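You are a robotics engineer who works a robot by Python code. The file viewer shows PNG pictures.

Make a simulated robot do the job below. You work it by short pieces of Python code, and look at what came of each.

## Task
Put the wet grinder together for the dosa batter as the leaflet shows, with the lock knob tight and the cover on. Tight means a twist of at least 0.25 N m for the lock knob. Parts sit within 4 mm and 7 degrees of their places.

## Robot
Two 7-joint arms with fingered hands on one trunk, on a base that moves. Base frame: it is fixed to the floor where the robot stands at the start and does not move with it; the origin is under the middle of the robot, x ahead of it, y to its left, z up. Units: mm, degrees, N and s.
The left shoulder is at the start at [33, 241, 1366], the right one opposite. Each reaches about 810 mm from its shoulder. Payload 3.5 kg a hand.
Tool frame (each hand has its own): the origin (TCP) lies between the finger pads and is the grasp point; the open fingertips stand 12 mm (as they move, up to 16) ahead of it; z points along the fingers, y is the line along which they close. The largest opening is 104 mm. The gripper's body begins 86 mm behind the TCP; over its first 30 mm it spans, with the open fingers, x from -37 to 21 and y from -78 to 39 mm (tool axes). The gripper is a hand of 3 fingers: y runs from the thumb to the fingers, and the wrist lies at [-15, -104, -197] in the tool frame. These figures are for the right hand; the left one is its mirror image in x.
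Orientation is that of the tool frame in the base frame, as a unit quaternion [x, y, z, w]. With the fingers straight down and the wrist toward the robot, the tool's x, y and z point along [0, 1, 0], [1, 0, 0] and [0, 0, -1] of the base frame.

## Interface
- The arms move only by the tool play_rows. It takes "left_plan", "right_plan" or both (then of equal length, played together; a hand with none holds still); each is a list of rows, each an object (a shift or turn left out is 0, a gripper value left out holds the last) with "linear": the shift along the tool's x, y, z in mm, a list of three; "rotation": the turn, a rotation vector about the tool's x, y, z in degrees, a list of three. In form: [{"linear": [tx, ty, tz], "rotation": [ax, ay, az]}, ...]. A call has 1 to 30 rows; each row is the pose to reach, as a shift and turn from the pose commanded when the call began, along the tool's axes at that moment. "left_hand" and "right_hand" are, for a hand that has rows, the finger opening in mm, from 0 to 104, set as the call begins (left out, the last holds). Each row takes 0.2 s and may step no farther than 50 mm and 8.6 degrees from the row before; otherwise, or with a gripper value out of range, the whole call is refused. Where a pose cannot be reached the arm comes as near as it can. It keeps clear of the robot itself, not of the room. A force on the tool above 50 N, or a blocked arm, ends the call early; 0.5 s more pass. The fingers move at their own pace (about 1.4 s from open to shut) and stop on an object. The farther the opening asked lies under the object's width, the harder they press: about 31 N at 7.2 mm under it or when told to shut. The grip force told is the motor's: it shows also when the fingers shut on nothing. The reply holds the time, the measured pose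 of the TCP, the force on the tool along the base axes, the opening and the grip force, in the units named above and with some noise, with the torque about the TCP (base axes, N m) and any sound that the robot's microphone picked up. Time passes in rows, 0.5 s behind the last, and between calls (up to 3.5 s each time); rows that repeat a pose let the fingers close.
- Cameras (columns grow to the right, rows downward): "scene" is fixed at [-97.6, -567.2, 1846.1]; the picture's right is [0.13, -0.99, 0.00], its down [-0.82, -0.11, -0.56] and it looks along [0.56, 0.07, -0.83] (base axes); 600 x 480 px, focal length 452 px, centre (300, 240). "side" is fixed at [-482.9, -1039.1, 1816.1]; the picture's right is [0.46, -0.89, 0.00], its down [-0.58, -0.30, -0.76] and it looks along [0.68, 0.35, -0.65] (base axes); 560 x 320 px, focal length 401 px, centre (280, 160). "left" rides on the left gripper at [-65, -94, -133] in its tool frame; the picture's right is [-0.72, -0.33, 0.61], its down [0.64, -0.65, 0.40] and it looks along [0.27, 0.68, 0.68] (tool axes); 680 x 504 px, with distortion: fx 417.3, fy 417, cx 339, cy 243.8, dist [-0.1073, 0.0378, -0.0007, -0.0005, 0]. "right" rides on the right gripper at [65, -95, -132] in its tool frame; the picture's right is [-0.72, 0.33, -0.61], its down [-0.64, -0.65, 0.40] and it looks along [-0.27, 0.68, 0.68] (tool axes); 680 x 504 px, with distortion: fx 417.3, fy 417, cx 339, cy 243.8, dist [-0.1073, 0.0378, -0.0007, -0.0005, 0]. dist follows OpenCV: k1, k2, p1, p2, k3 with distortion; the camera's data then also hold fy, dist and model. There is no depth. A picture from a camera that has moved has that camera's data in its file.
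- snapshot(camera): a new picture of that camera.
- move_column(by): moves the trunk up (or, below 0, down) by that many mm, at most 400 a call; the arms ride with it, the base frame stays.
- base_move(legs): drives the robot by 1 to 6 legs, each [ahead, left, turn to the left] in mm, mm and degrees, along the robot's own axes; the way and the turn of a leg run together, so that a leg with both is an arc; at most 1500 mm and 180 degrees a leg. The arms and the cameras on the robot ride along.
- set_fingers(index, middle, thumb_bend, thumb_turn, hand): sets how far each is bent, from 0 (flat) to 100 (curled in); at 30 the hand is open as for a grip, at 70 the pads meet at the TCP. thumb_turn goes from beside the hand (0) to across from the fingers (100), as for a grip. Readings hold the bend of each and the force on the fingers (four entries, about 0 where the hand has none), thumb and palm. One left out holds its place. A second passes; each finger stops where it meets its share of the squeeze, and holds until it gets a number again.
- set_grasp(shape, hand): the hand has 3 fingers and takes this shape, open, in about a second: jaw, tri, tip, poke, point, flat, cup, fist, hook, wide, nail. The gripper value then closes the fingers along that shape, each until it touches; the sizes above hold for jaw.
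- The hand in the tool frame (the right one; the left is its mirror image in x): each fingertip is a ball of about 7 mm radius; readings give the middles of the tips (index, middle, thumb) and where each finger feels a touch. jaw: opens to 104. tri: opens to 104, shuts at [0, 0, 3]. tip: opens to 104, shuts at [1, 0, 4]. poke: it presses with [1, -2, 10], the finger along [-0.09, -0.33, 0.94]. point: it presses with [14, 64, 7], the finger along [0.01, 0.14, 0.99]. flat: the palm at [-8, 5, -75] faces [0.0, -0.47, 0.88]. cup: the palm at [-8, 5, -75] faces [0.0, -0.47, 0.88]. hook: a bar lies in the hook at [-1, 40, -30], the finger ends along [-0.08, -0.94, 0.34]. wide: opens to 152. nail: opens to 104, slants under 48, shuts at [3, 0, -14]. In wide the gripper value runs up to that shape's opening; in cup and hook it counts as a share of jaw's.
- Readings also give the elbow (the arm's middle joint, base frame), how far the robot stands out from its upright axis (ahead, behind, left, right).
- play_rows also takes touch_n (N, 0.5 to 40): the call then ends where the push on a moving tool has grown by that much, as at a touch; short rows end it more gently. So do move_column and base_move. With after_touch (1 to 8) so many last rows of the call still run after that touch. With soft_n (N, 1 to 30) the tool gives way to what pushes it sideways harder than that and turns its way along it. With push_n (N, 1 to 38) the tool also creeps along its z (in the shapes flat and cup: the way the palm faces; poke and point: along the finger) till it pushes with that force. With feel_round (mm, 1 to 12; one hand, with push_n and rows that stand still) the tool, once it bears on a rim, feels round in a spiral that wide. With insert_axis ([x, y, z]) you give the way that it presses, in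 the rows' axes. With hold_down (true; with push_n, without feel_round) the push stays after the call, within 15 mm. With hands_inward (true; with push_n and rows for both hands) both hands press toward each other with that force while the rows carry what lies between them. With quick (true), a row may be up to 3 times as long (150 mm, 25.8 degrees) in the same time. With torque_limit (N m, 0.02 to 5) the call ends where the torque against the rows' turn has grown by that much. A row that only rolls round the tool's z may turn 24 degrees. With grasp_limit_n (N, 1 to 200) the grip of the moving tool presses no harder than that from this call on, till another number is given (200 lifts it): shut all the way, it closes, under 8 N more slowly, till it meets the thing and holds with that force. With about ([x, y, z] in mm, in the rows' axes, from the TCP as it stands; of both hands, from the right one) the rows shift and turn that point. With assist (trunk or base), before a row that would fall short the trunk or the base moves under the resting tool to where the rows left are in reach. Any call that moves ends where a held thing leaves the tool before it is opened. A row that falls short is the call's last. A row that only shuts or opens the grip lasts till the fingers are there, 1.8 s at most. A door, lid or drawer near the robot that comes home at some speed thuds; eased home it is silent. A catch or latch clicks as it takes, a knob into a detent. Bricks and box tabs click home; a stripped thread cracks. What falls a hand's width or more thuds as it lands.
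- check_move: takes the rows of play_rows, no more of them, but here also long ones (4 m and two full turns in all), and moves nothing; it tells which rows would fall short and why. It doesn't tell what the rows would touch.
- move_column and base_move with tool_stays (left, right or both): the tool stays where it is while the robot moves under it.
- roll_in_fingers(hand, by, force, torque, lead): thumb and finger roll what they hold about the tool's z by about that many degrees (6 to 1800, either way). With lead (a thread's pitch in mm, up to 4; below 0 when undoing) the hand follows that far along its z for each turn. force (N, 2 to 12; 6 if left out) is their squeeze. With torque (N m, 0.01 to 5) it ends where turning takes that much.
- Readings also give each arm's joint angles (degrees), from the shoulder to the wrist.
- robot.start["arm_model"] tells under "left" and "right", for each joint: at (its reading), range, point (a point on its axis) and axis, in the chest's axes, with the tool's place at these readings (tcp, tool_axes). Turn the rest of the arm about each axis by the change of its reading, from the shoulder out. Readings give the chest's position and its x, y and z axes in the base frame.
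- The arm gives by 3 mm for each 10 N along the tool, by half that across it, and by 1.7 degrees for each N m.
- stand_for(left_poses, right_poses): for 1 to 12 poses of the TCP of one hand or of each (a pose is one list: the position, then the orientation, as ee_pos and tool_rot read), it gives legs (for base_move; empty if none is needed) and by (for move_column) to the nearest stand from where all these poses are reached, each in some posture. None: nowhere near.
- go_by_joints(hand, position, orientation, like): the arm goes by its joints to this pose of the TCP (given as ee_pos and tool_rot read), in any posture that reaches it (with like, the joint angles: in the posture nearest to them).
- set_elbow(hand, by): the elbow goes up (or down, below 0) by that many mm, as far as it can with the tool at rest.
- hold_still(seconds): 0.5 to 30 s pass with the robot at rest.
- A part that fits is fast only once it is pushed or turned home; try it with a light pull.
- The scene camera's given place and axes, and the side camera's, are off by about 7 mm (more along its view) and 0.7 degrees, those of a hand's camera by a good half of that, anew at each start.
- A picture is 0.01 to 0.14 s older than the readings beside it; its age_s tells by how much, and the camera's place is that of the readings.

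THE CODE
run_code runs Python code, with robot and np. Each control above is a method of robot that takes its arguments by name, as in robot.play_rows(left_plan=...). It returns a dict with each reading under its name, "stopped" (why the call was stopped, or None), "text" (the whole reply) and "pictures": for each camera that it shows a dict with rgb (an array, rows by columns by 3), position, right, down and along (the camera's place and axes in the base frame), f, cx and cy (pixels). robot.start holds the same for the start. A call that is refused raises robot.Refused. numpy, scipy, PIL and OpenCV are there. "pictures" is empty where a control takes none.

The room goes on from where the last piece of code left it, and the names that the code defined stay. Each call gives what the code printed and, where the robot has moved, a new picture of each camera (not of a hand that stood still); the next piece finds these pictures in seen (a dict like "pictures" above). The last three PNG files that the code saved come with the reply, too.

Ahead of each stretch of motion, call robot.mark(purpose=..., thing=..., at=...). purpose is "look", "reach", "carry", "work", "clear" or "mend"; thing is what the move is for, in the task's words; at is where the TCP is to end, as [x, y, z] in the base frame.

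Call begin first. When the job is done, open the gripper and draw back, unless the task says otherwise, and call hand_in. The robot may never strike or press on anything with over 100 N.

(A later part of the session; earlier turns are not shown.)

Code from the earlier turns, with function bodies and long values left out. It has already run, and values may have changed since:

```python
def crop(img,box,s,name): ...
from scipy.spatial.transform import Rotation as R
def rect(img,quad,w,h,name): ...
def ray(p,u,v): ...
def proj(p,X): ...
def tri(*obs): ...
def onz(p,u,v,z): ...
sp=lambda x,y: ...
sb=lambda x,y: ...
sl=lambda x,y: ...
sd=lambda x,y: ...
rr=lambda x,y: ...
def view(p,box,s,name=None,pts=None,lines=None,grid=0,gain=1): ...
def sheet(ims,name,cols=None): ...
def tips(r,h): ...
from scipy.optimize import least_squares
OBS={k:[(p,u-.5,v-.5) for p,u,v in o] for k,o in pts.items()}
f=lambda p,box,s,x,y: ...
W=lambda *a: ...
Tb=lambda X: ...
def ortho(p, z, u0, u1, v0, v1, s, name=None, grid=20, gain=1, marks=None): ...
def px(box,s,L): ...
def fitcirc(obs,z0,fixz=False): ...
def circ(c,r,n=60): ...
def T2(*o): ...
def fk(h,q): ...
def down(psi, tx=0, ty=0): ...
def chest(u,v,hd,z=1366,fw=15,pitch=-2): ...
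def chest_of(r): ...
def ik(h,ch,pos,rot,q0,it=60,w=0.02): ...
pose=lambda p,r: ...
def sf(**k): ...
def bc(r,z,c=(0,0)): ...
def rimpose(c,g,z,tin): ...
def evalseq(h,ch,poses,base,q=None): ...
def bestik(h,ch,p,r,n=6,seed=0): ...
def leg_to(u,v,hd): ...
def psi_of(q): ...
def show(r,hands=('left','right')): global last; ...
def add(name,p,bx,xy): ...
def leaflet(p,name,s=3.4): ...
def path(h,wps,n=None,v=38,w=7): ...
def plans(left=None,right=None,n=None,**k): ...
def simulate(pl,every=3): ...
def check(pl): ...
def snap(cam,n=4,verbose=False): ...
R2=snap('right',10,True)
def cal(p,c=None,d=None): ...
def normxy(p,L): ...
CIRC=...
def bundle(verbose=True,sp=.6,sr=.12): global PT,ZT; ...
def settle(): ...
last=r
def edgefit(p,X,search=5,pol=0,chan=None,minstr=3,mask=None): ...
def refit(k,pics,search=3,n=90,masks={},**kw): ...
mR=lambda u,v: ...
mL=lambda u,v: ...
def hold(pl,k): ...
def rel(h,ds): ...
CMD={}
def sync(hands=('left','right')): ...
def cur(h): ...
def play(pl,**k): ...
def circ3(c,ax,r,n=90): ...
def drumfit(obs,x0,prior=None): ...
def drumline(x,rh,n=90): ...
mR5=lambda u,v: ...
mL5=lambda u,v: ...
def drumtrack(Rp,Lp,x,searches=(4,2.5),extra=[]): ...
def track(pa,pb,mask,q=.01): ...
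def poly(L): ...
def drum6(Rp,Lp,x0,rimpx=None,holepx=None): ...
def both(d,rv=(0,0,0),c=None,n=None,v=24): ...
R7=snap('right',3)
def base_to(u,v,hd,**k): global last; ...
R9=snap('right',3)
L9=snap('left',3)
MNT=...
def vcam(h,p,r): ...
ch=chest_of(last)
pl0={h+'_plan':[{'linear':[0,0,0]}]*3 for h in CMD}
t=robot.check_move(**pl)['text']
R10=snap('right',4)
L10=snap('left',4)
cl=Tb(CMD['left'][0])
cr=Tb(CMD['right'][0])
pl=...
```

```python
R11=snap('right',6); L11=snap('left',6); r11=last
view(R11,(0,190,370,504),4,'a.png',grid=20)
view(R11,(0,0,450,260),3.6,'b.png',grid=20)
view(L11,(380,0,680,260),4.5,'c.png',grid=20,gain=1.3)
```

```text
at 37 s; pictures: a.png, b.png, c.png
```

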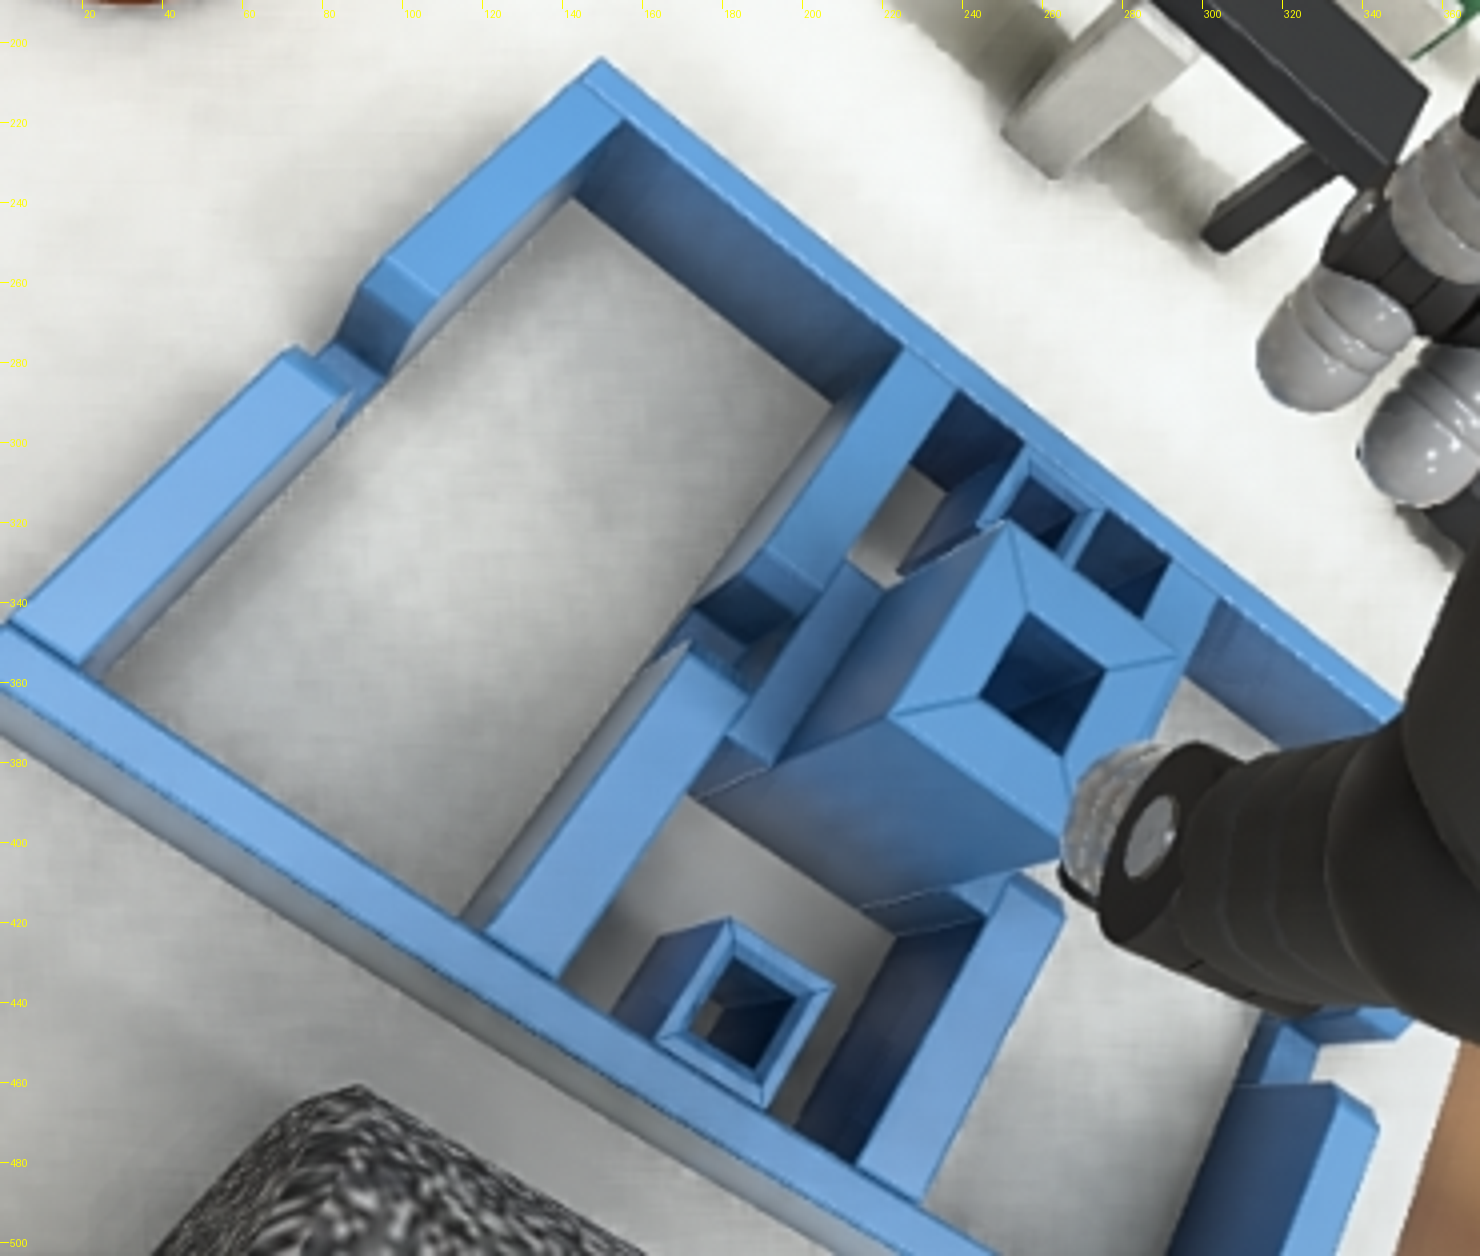

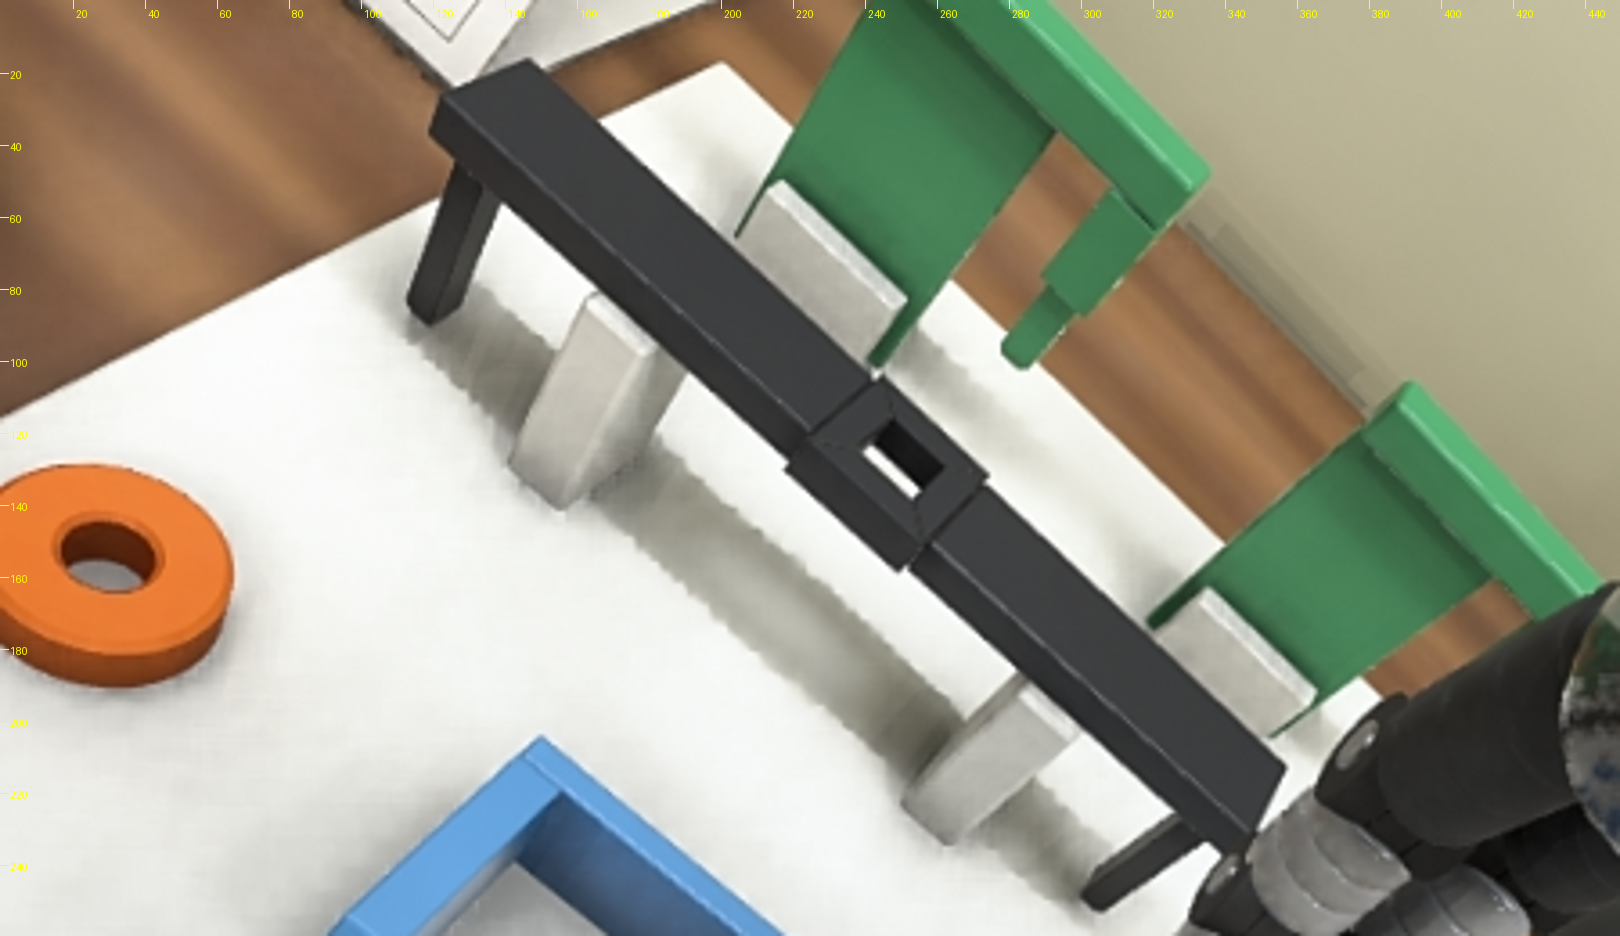

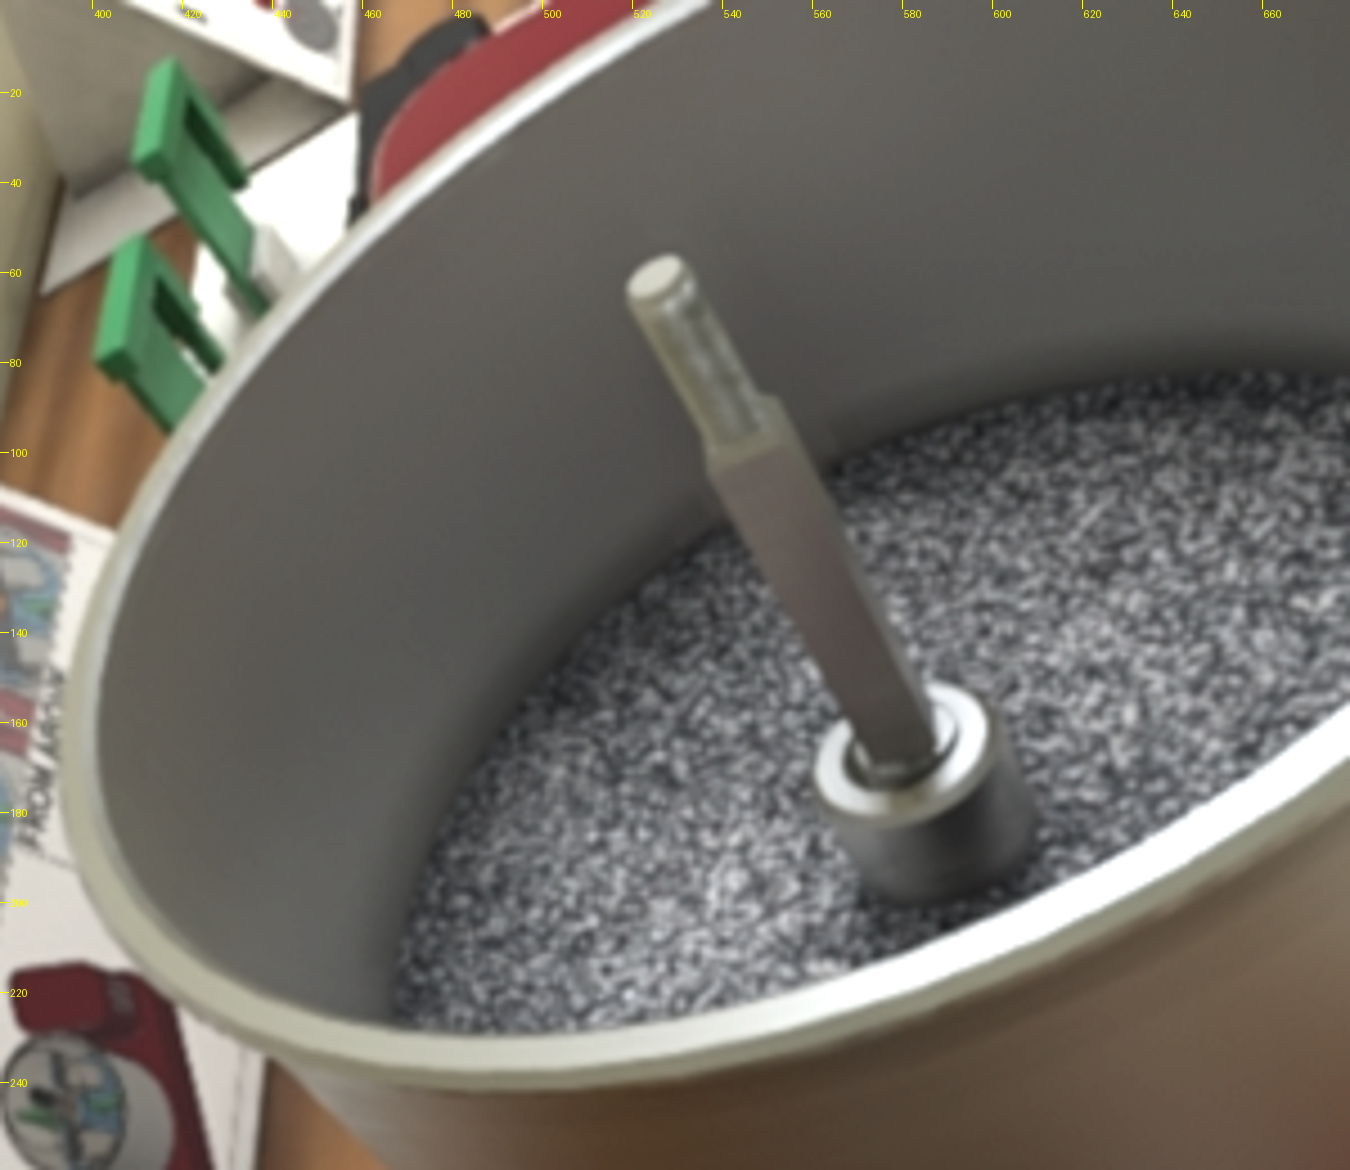

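```python
E=((0,190),4);F_=((0,0),3.6);H_=((380,0),4.5)
add('hub',R11,E,(1043,684)); add('c+-',R11,E,(602,57)); add('sockN',R11,E,(746,1013)); add('washer',R11,F_,(108,549)); add('barc',R11,F_,(903,460)); add('mat3',R11,F_,(723,61))
add('shafttop',L11,H_,(657,278)); add('shaftstep',L11,H_,(902,733)); add('shafttop',R7,((100,340),5.5),(1167,450)); add('shafttop',R9,((260,130),6),(1066,164)); add('shaftstep',R9,((260,130),6),(318,636))
bundle(False)
for k in PT: print(k,Tb(PT[k]),np.concatenate([proj(cal(p),PT[k])[0]-[u,v] for p,u,v in OBS[k]]))
print(Tb(CIRC['tt']['x'][:3]))
zt=Tb(PT['c+-'])[2]; zh=Tb(PT['hub'])[2]; hc=Tb(PT['hub'])
def at(p,bx,xy,z): return Tb(onz(cal(p),*px(*bx,[xy])[0],z))
print('frame top',zt)
for n,xy in dict(o1=(602,57),i1=(622,124),i2=(903,345),i3=(957,390),i4=(80,665),i5=(485,932),i6=(560,975),i7=(858,1163),i8=(922,1200),n1=(385,257),n2=(437,297),n3=(283,355),n4=(333,402),s1=(731,918),s2=(834,987),s3=(763,1107),s4=(657,1040),h1=(733,958),h2=(798,1000),h3=(755,1071),h4=(692,1028),on=(1333,1083)).items(): print(n,at(R11,E,xy,zt)-hc)
for xy in [(1007,522),(1177,657),(889,716),(1030,612),(1106,671),(1062,757),(980,697)]: print('hub',at(R11,E,xy,zh)-hc)
for z in (972,974): print([at(R2,((130,175),9),xy,z) for xy in [(657,334),(724,474),(857,437)]],[at(R9,((260,130),6),xy,z) for xy in [(750,275),(783,382),(858,370)]],[at(L11,H_,xy,z) for xy in [(712,472),(788,440),(775,398)]])
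```

```text
{'scene': array([-0.16, -5.27, -0.01,  0.7 ,  0.11,  0.15]), 'side': array([-5.22,  4.08,  4.27, -0.17, -0.04, -0.24]), 'right': array([ 4.15, -2.31,  1.2 ,  0.23, -0.28, -0.12]), 'left': array([-0.99,  0.48, -2.05, -0.12, -0.08, -0.35])}
ZT 765.5367713359827 cost 83.8285010166492
right [ 0.38 -0.54  0.45 -0.12 -0.02 -0.08]
right [ 0.16  0.48  0.21 -0.1   0.04 -0.05]
right [ 0.02 -0.19  0.28  0.01  0.02 -0.05]
right [-1.69 -0.5  -0.97  0.16 -0.07 -0.05]
left [-0.03  0.42  0.07 -0.11  0.01  0.04]
right [-0.14  0.23 -0.11 -0.06 -0.03  0.01]
right [-0.05  0.26 -0.21 -0.04 -0.05  0.03]
left [ 0.28 -0.27  0.04  0.02  0.07 -0.08]
left [-0.21  0.43  0.08 -0.15 -0.05  0.08]
left [ 0.08 -0.25  0.14  0.11 -0.02 -0.06]
right [0.87 0.17 0.18 0.23 0.1  0.25]
left [-0.15 -0.29 -0.38  0.1  -0.02 -0.  ]
mat1 [ 142.2 -682.9  765.7] [ 0.1 -0.1  0.4  0.5 -0.2 -0.2  0.   0. ]
mat2 [-187.2 -681.6  765.6] [-0.7 -0.1 -0.3  0.5  0.2 -0.2]
mat3 [  141.9 -1129.4   765.7] [-0.3 -0.2  0.4  0.3 -0.1 -0.1  0.   0.1]
washer [ 108.1 -895.7  781. ] [ 0.2 -0.2  0.1 -0.   0.1 -0.2 -0.1  0.2]
shafttop [ 443.4 -829.5 1004.7] [-0.   0.3  0.2  0.3  0.4 -0.2 -0.6  0.2 -0.1  0.  -0.1  0.1  0.3  0.1]
shaftstep [ 442.8 -829.6  892.8] [ 0.3 -0.2  0.6 -0.7  1.2 -0.2  0.2  0.2 -0.5  0. ]
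coverknob [  737.8 -1102.6   838.3] [-0.4  0.3  0.1 -0.  -0.2 -0.5  0.4 -0.8  0.9  0.1 -0.4  0.7]
hub [ -56.9 -853.9  838.6] [-0.2 -0.1 -0.2  0.  -0.4  0.2  0.2 -0.1]
knob [-144.6 -982.9  791.9] [-0.  0.  0. -0.]
barc [  26.6 -986.6  829.7] [ 0.3 -0.1 -0.2 -0.3  0.1  0.6 -0.1 -0.2]
leafTL [  580.7 -1204.2  1026.5] [ 0.5  0.2  0.   0.1 -0.1 -0.1  0.2 -0.  -0.1 -0.2]
leafTR [  160.  -1201.5  1026.5] [ 0. -0. -0. -0.]
leafBR [  159.5 -1050.7   766.6] [ 0.   0.3 -0.  -0.1  0.  -0.1]
leafBL [  582.2 -1053.3   766.7] [-0.3 -0.  -0.2  0.3 -0.1 -0.2 -0.   0. ]
axle1 [  46.4 -739.8  810.7] [ 0.3  0.5  0.4  0.  -0.1 -0.3]
axle2 [ -73.2 -738.9  810.6] [ 0.   0.3  0.1 -0.5]
tabFL [ 897.3 -664.9  765.5] [ 0.6  0.3  0.  -0.5 -0.1 -0.2 -0.1  0. ]
sockN [ -57.1 -813.1  797.2] [-0.1 -0.1 -0.2 -0.3  0.4  0.5 -0.2 -0.1]
c+- [  38.4 -911.2  796.4] [ 0.4 -0.3 -0.3  0.1 -0.2 -0.2  0.1  0.1]
c-- [-153.  -910.6  796.6] [ 0.1  0.1  0.  -0.1 -0.1  0. ]
tube [ 737.9 -818.9  810.1] [-0.   0.  -0.  -0.2  0.1  0.2]
tabFR [  896.  -1256.4   765.2] [ 0.3 -0.3 -0.  -0.2 -0.2  1.3 -0.  -0.2]
[ 443.4 -829.4  843.3]
frame top 796.3504596328095
o1 [ 95.4 -57.3 -42.3]
i1 [ 86.3 -50.5 -42.3]
i2 [ 32.9 -51.4 -42.3]
i3 [ 21.8 -51.2 -42.3]
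i4 [ 86.8  48.8 -42.3]
i5 [ 32.4  48.9 -42.3]
i6 [ 22.   48.4 -42.3]
i7 [-23.5  48.8 -42.3]
i8 [-33.8  48.6 -42.3]
n1 [ 95.8 -11.4 -42.3]
n2 [ 87.4 -11.5 -42.3]
n3 [ 95.8   7.1 -42.3]
n4 [ 87.4   8.1 -42.3]
s1 [  7.7  32.1 -42.3]
s2 [ -9.1  32.3 -42.3]
s3 [ -8.7  48.9 -42.3]
s4 [  7.5  48.8 -42.3]
h1 [  4.7  36.  -42.3]
h2 [ -5.7  36.1 -42.3]
h3 [ -5.4  45.9 -42.3]
h4 [  4.5  45.5 -42.3]
on [-87.4   5.5 -42.3]
hub [ 14.7 -14.6   0. ]
hub [-14.4 -14.1   0. ]
hub [14.7 14.8  0. ]
hub [ 6.1 -6.6  0. ]
hub [-6.5 -6.4  0. ]
hub [-6.6  6.4  0. ]
hub [6.3 6.3 0. ]
[array([ 449.1, -823.5,  972. ]), array([ 437.3, -823.2,  972. ]), array([ 437.2, -835.1,  972. ])] [array([ 448.6, -822.8,  972. ]), array([ 436.5, -821.8,  972. ]), array([ 439. , -836.2,  972. ])] [array([ 450.4, -834.7,  972. ]), array([ 450.6, -822.6,  972. ]), array([ 439.1, -823.6,  972. ])]
[array([ 448.4, -822.3,  974. ]), array([ 436.7, -822. ,  974. ]), array([ 436.5, -833.7,  974. ])] [array([ 447.1, -819.6,  974. ]), array([ 435.3, -818.6,  974. ]), array([ 437.7, -832.8,  974. ])] [array([ 453.1, -834.1,  974. ]), array([ 453.2, -822.1,  974. ]), array([ 441.8, -823.1,  974. ])]
at 37 s; pictures: none, as the robot has not moved
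```

```python
Z=[{'linear':[0,0,0],'rotation':[0,0,0]}]
def grip(h,w,n=1,**k):
    r=play({h+'_plan':Z*n},**{h+'_hand':w},**k); print('  tips',r[h+'_fingertips']); return r
r=play(plans(right=[((-56.9,-854.2,865),down(-90)),((-56.9,-854.2,826),down(-90))],v=22))
R12=snap('right',4)
r=grip('right',0)
R13=snap('right',4)
sheet([view(R12,(0,100,440,504),2,grid=20),view(R13,(0,100,440,504),2,grid=20)],'a.png')
```

```text
t 38.0 stopped: None | base [ 303.3 -387.7] -74.9 chest [ 302.2 -399.7 1363.8] pitch 2.0
  right [ -57.7 -853.5  826. ] psi -89.9 lean [-0.2  0.3] F [ 0.1 -0.1  0.1] M [-0.046, -0.035, -0.04] w 42.2 g 0.1
     q [ 24.  69. -75.  88.  -2. -27.  98.] elbow [-172. -605. 1242.] ff [0.0, 0.1, 0.0, 0.0, 0.0, 0.1]
  >> right joints allow a turn about the tool's z of: [150.0, -100.0]
t 39.3 stopped: None | base [ 303.3 -387.7] -74.9 chest [ 302.1 -399.7 1363.8] pitch 2.0
  right [ -57.8 -853.3  825.8] psi -90.0 lean [-0.2  0.2] F [ 0.2  0.3 -0.2] M [-0.013, -0.006, 0.06] w 27.0 g 31.5
     q [ 24.  69. -75.  88.  -2. -27.  98.] elbow [-172. -605. 1242.] ff [8.1, 5.5, 0.1, 0.0, 13.7, 0.0]
  >> right joints allow a turn about the tool's z of: [150.0, -100.0]
  tips [[6.0, 19.4, 3.6], [-11.0, 19.1, 2.7], [0.6, -20.5, 3.4]]
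at 39 s; pictures: scene, right, side, a.png
```

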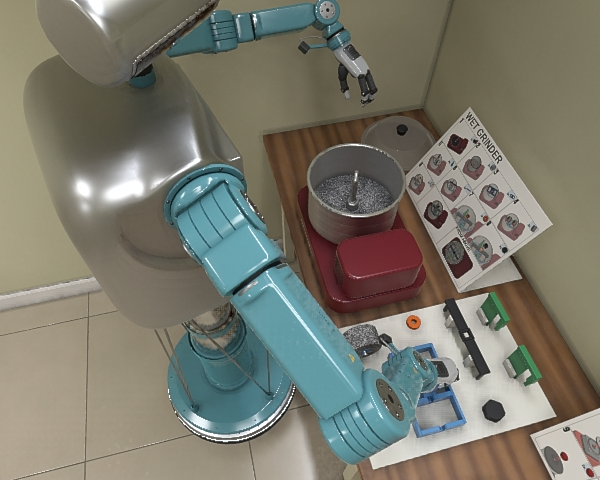

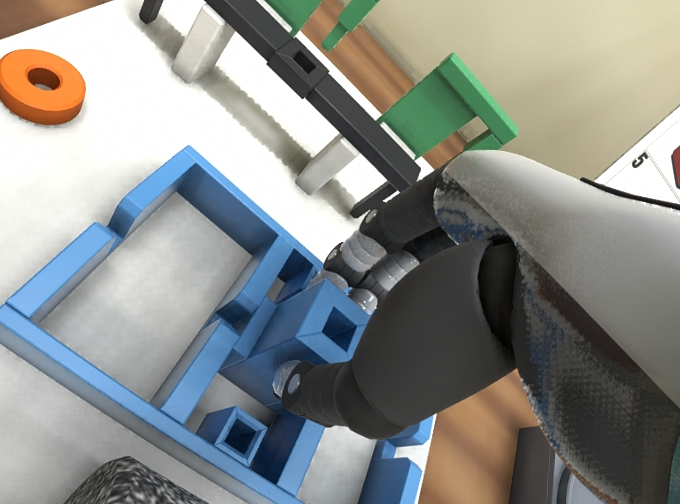

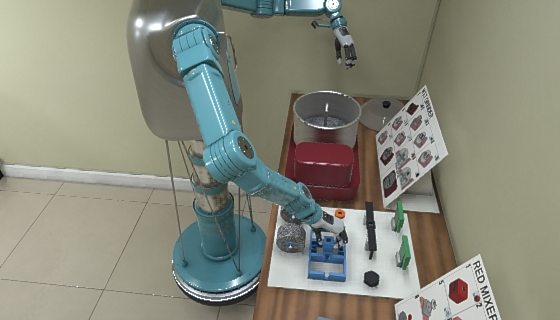

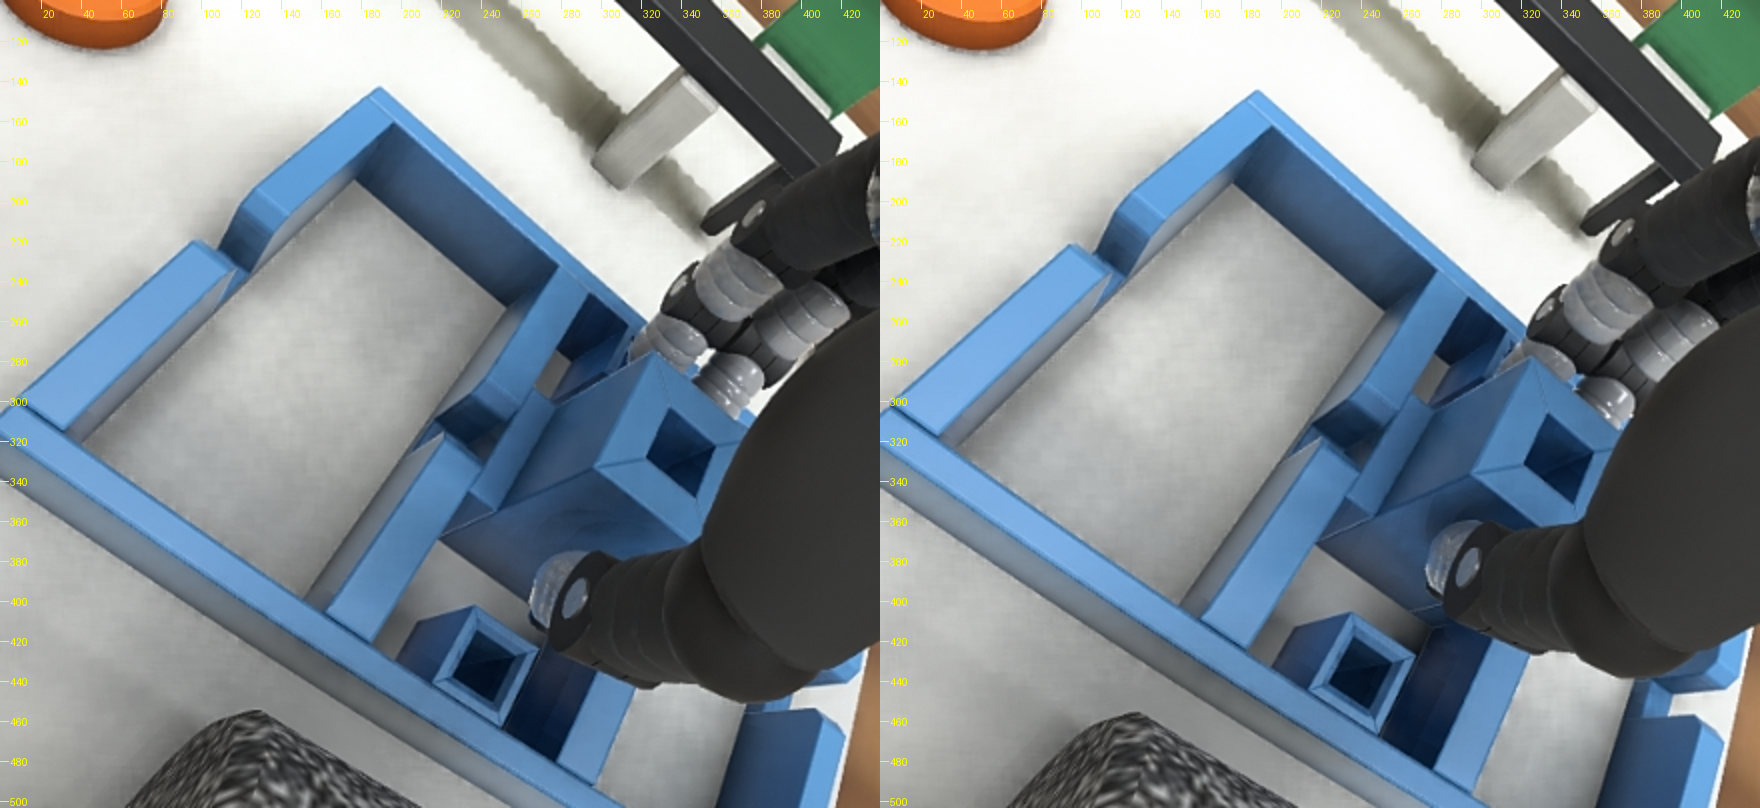

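```python
SH=np.array([443.4,-829.5])
pl=plans(right=[((-56.9,-854.2,875),None),((30,-850,1000),None),((220,-840,1078),None),((*SH,1082),None)],v=42)
simulate(pl); t=robot.check_move(**pl)['text']; print(t)
assert 'every row' in t
robot.mark(purpose='carry',thing='roller holder (blue frame)',at=[float(a) for a in W(*SH,952)])
r=play(pl)
R14=snap('right',5); L14=snap('left',5)
view(R14,(0,100,440,504),3.3,'a.png',grid=20)
view(L14,(380,0,680,260),4.5,'b.png',grid=20,gain=1.3)
```

```text
right 17 rows
   2 [ -50. -854.  908.] 0 39 [ 27.  81. -72. 105.  11. -34.  89.] elb [-198. -596. 1297.]
   5 [  36. -850. 1005.] 0 18 [ 35.  81. -65. 126.  25. -58.  81.] elb [-196. -605. 1309.]
   8 [ 150. -844. 1064.] 0 11 [ 46.  61. -62. 133.  30. -88.  80.] elb [-136. -669. 1253.]
   11 [ 274. -837. 1080.] 0 12 [  60.   36.  -73.  124.   29. -103.   88.] elb [ -17. -739. 1232.]
   14 [ 400. -831. 1082.] 0 12 [  71.   13.  -84.  104.   34. -103.   97.] elb [ 108. -765. 1261.]
   16 [ 443. -830. 1082.] 0 16 [ 76.   5. -88.  94.  38. -99. 100.] elb [ 151. -763. 1281.]
every row is in reach
right fingertips at the last pose, as now bent (base frame): [[730.0, -623.0, 1078.0], [714.0, -630.0, 1079.0], [710.0, -588.0, 1079.0]]
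t 43.2 stopped: None | base [ 303.3 -387.7] -74.9 chest [ 302.5 -400.  1367.4] pitch 2.0
  right [ 443.4 -830.5 1082. ] psi -90.0 lean [-0.1  0.1] F [-0.1  0.  -1.8] M [0.035, 0.008, -0.03] w 21.5 g 30.8
     q [  64.    4.  -75.   94.   24. -106.   88.] elbow [ 152. -740. 1230.] ff [17.1, 11.1, 0.1, 0.1, 28.2, 0.0]
  >> right joints allow a turn about the tool's z of: [80.0, -160.0]
at 43 s; pictures: scene, right, side, a.png, b.png
```

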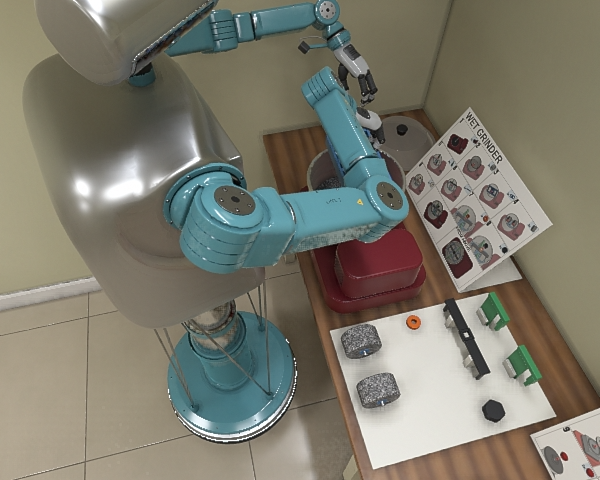

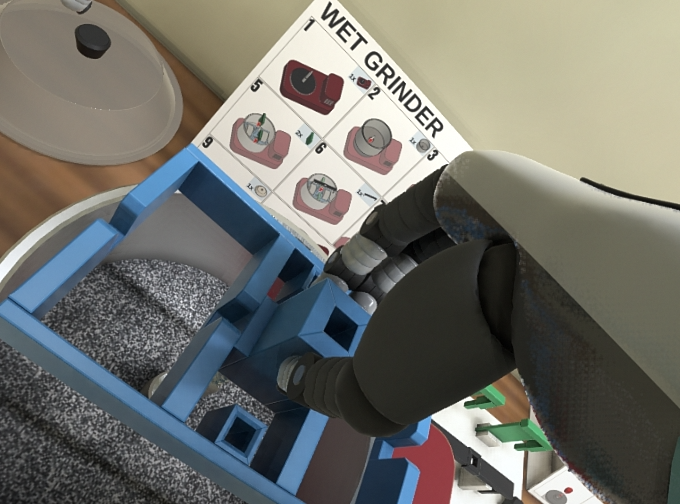

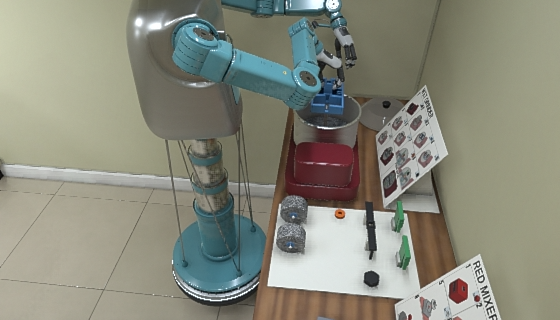

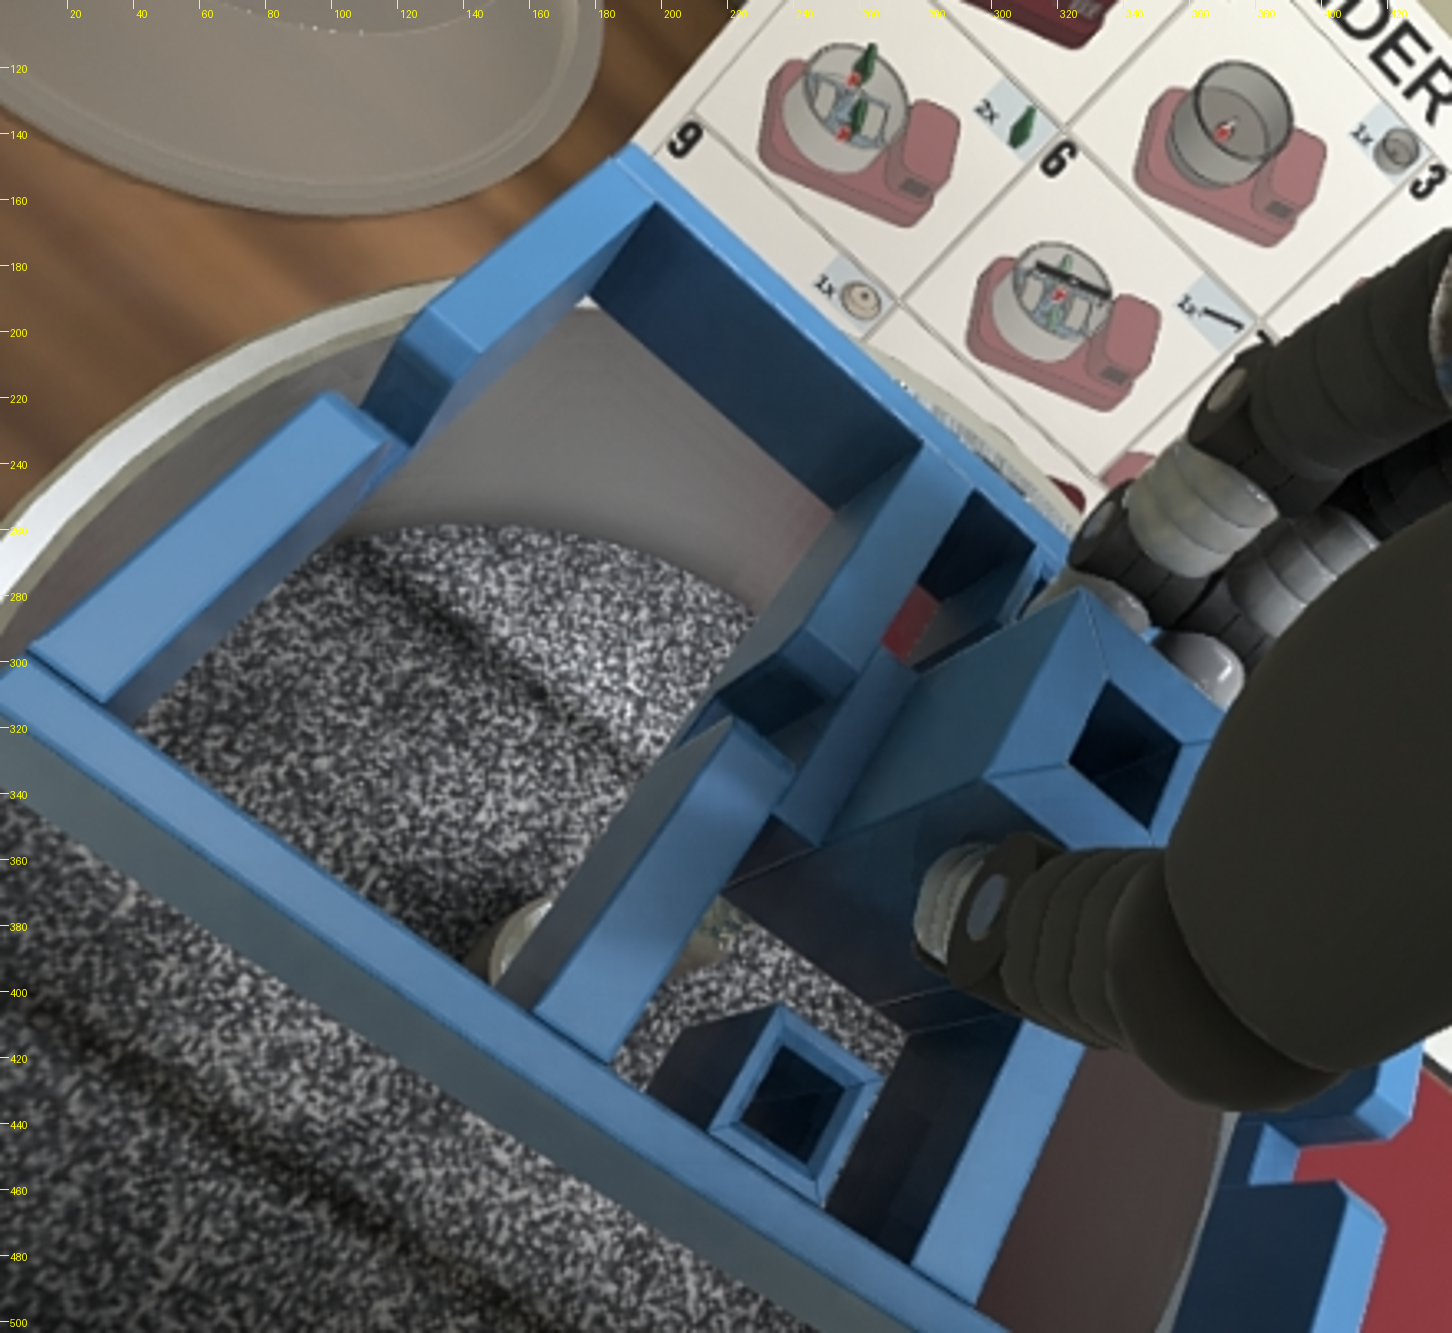

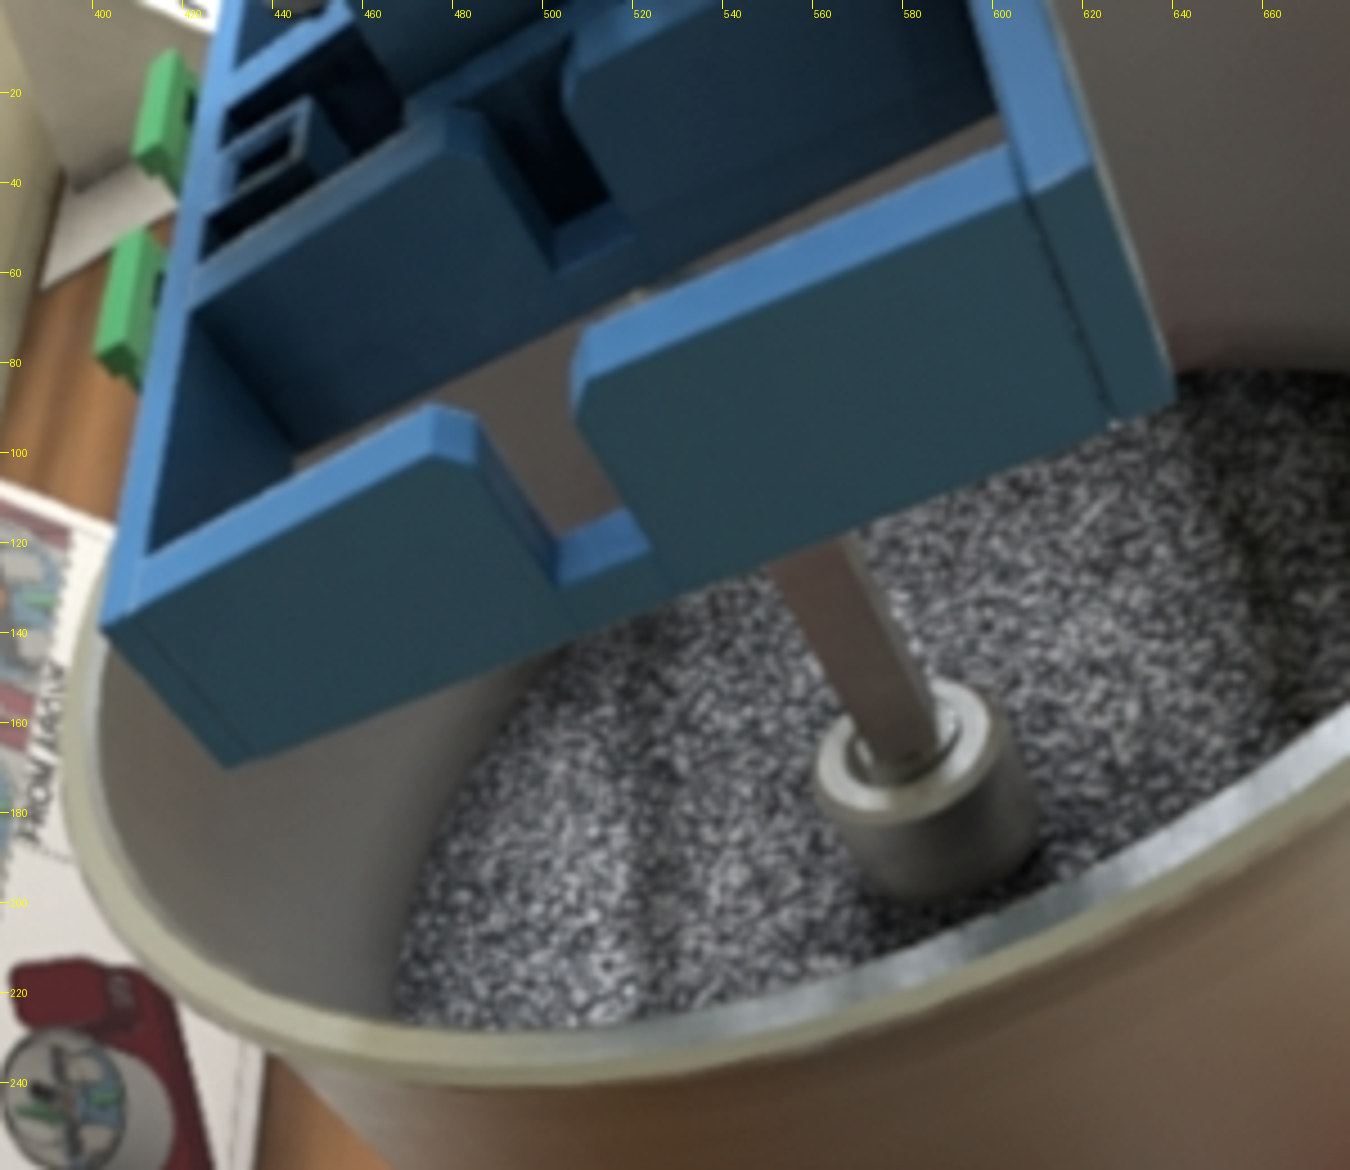

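```python
HN=['a','b','c','d','e','f','hf','hh','h','k','s','sv','n','hn']; HP=dict(zip(HN,[96,56.5,49.8,86.6,33,22.6,30,72,14.7,6.45,8.4,41,5.3,8]))
def HX(expr,P): return np.array(eval(expr,{},P),float)
def mk(p,bx,d): return [(p,k,px(*bx,[xy])[0]) for k,xy in d.items()]
h_rest=mk(R11,((0,190),4),{'a,-b,hf':(602,57),'d,-c,hf':(622,124),'e,-c,hf':(903,345),'f,-c,hf':(957,390),'d,c,hf':(80,665),'e,c,hf':(485,932),'f,c,hf':(560,975),'-f,c,hf':(858,1163),'-e,c,hf':(922,1200),'s,sv-s,hf':(731,918),'-s,sv-s,hf':(834,987),'-s,sv+s,hf':(763,1107),'s,sv+s,hf':(657,1040),'h,-h,hh':(1007,522),'-h,-h,hh':(1177,657),'h,h,hh':(889,716),'k,-k,hh':(1030,612),'-k,-k,hh':(1106,671),'-k,k,hh':(1062,757),'k,k,hh':(980,697),'d,-c,0':(572,197),'e,-c,0':(830,402),'s,-sv-s,hf':(1027,453),'-s,-sv-s,hf':(1098,510),'s,-sv+s,hf':(977,524)})
h_rest+=mk(R12,((0,100),2),{'a,-b,hf':(379,87),'d,-c,hf':(394,123),'e,-c,hf':(560,265),'f,-c,hf':(589,293),'d,c,hf':(63,431),'e,c,hf':(326,611),'f,c,hf':(372,643),'-f,c,hf':(556,762),'-e,c,hf':(595,786),'s,sv-s,hf':(474,604),'-s,sv-s,hf':(538,649),'-s,sv+s,hf':(502,726),'s,sv+s,hf':(434,679),'h,-h,hh':(657,350),'h,h,hh':(595,465),'k,-k,hh':(671,413),'-k,-k,hh':(715,455),'-k,k,hh':(696,507),'k,k,hh':(646,457),'d,-c,0':(354,180)})
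h14=mk(R14,((0,100),3.3),{'a,-b,hf':(632,142),'d,-c,hf':(656,203),'e,-c,hf':(923,442),'f,-c,hf':(973,490),'d,c,hf':(103,702),'e,c,hf':(534,1014),'f,c,hf':(609,1063),'-f,c,hf':(912,1264),'-e,c,hf':(975,1306),'h,-h,hh':(1081,587),'h,h,hh':(986,777),'k,-k,hh':(1108,679),'-k,-k,hh':(1182,746),'-k,k,hh':(1149,832),'k,k,hh':(1069,763),'s,sv-s,hf':(780,1005),'-s,sv-s,hf':(881,1077),'-s,sv+s,hf':(821,1202),'s,sv+s,hf':(710,1129),'d,-c,0':(589,294),'e,-c,0':(832,512)})
h14L=mk(L14,((380,0),4.5),{'a,-b,hf':(102,629),'a,b,hf':(1090,163),'a,-b,0':(226,769),'a,b,0':(1177,400),'a,-n,hn':(560,586),'a,n,hn':(651,547),'d,-c,hf':(146,558),'d,c,hf':(1007,143),'e,-c,hf':(190,309),'e,-c,0':(297,455)})
def T6(x,X): return W(x[:3]+R.from_rotvec(x[3:6],degrees=True).apply(X))
def rp_(obs,x,P):
    cs={}; out=[]
    for p,k,uv in obs:
        if id(p) not in cs: cs[id(p)]=cal(p)
        out.append(proj(cs[id(p)],T6(x,HX(k,P)))[0]-uv)
    return np.ravel(out)
def jres(y):
    P=dict(zip(HN,y[:14])); return np.r_[rp_(h_rest,np.r_[y[14:18][:3],0,0,y[17]],P),rp_(h14,y[18:24],P),rp_(h14L,y[24:30],P),(y[18:21]-y[24:27])*.3,(y[21:24]-y[27:30])*2]
s=least_squares(jres,np.r_[list(HP.values()),-57,-854,766,0,443,-830,1022,0,0,0,443,-830,1022,0,0,0],loss='soft_l1',f_scale=.5)
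HP=dict(zip(HN,s.x[:14])); print({k:round(float(v),1) for k,v in HP.items()}); print(s.x[14:18].round(2).tolist(),s.x[18:24].round(2).tolist(),s.x[24:].round(2).tolist(),np.median(abs(s.fun)),abs(s.fun).max())
xR,xL=s.x[18:24],s.x[24:]
sq=lambda c,h,z:W(np.array([[c[0]+a*h,c[1]+b*h,z] for a,b in((1,1),(1,-1),(-1,-1),(-1,1),(1,1))]))
shaftL=[sq(SH,6,972),sq(SH,6,893),circ([*SH,1004.7],5),circ([*SH,892],10.3),circ([*SH,892],16)]+[W(np.array([[SH[0]+a,SH[1]+b,z] for z in(893,972)])) for a in(6,-6) for b in(6,-6)]
sheet([view(cal(L14),(500,50,620,200),7,lines=shaftL,gain=1.4),view(cal(R14),(120,330,260,440),7,lines=shaftL,gain=1.8)],'a.png')
```

```text
{'a': 94.4, 'b': 54.6, 'c': 49.0, 'd': 85.7, 'e': 32.6, 'f': 22.2, 'hf': 28.4, 'hh': 67.9, 'h': 14.6, 'k': 6.4, 's': 8.1, 'sv': 40.7, 'n': 5.3, 'hn': 7.2}
[-56.64, -853.29, 772.06, -0.1] [444.92, -826.46, 1029.45, 0.32, -1.07, -0.9] [448.21, -826.17, 1028.38, 0.25, -0.76, -0.87] 0.2640048421310155 5.113638284773401
at 43 s; pictures: a.png
```

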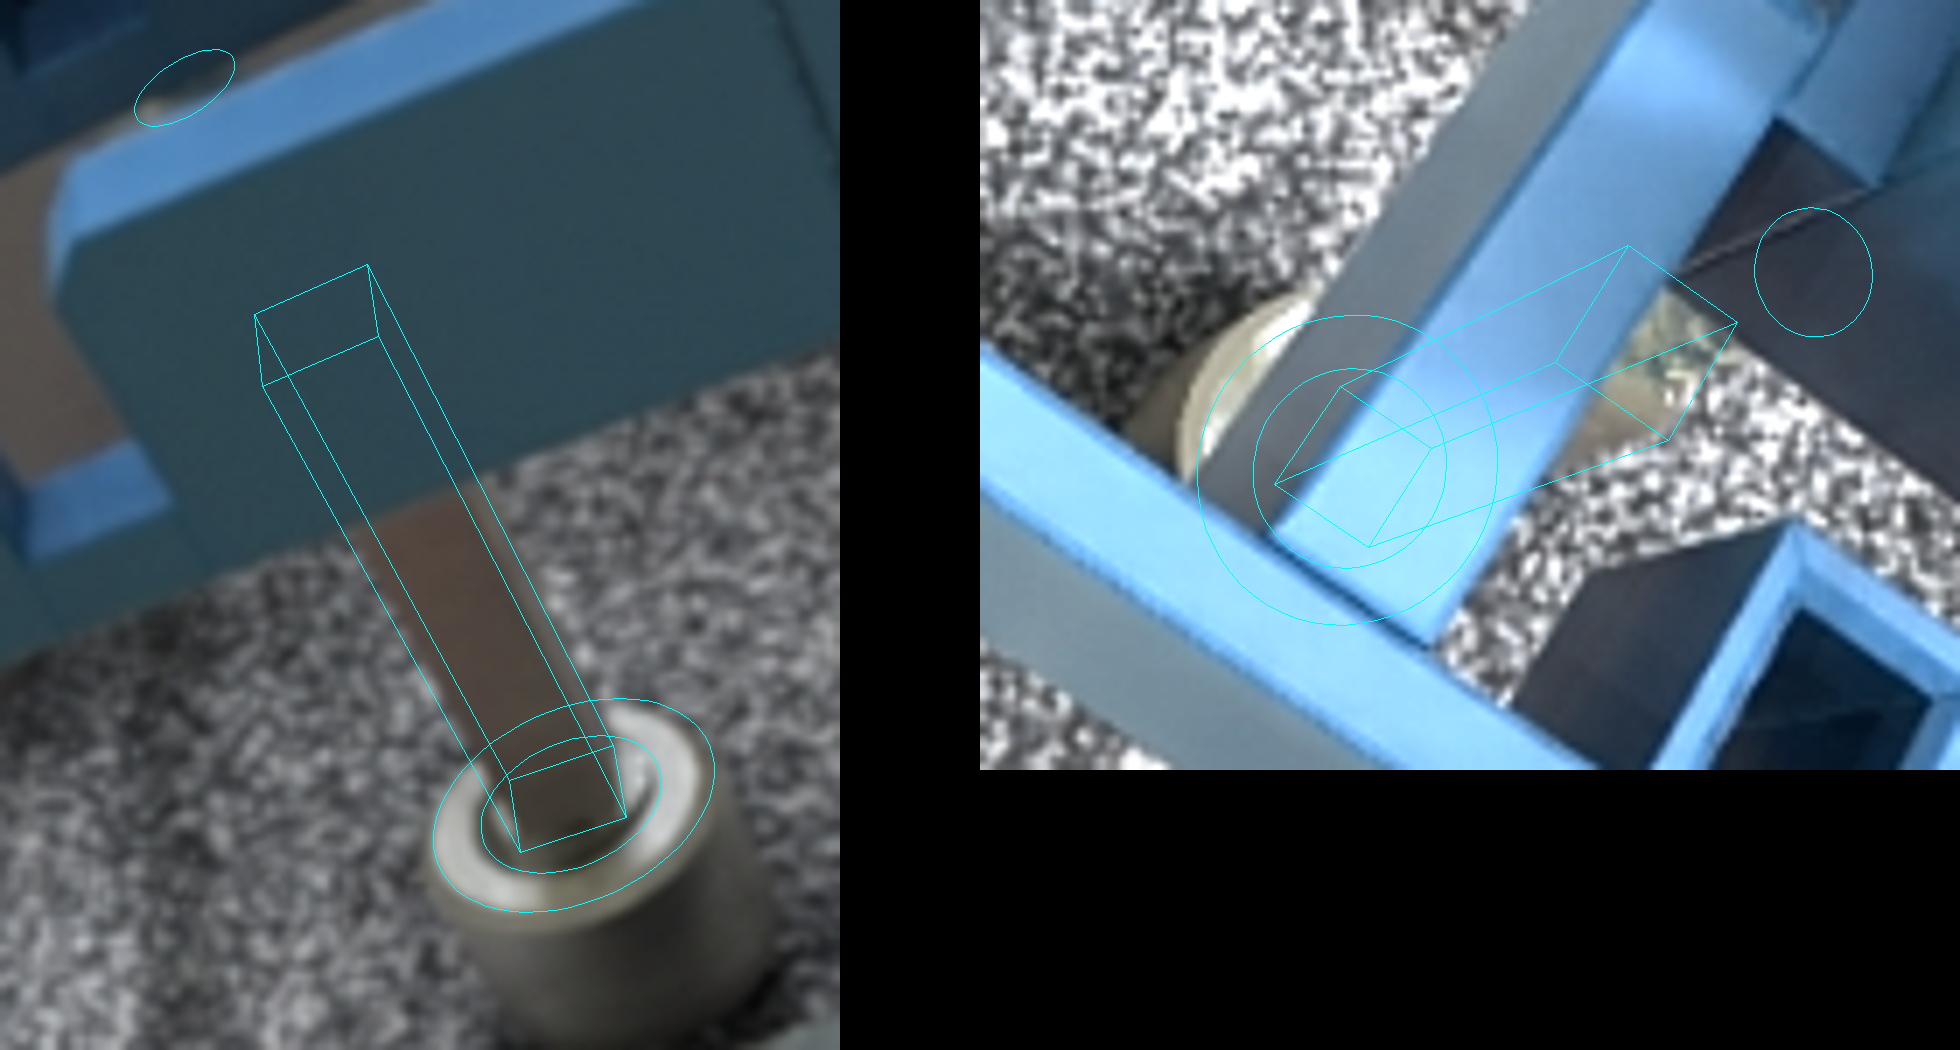

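```python
view(L14,(410,0,650,130),6.5,'a.png',grid=10,gain=2.2)
```

```text
at 43 s; pictures: a.png
```

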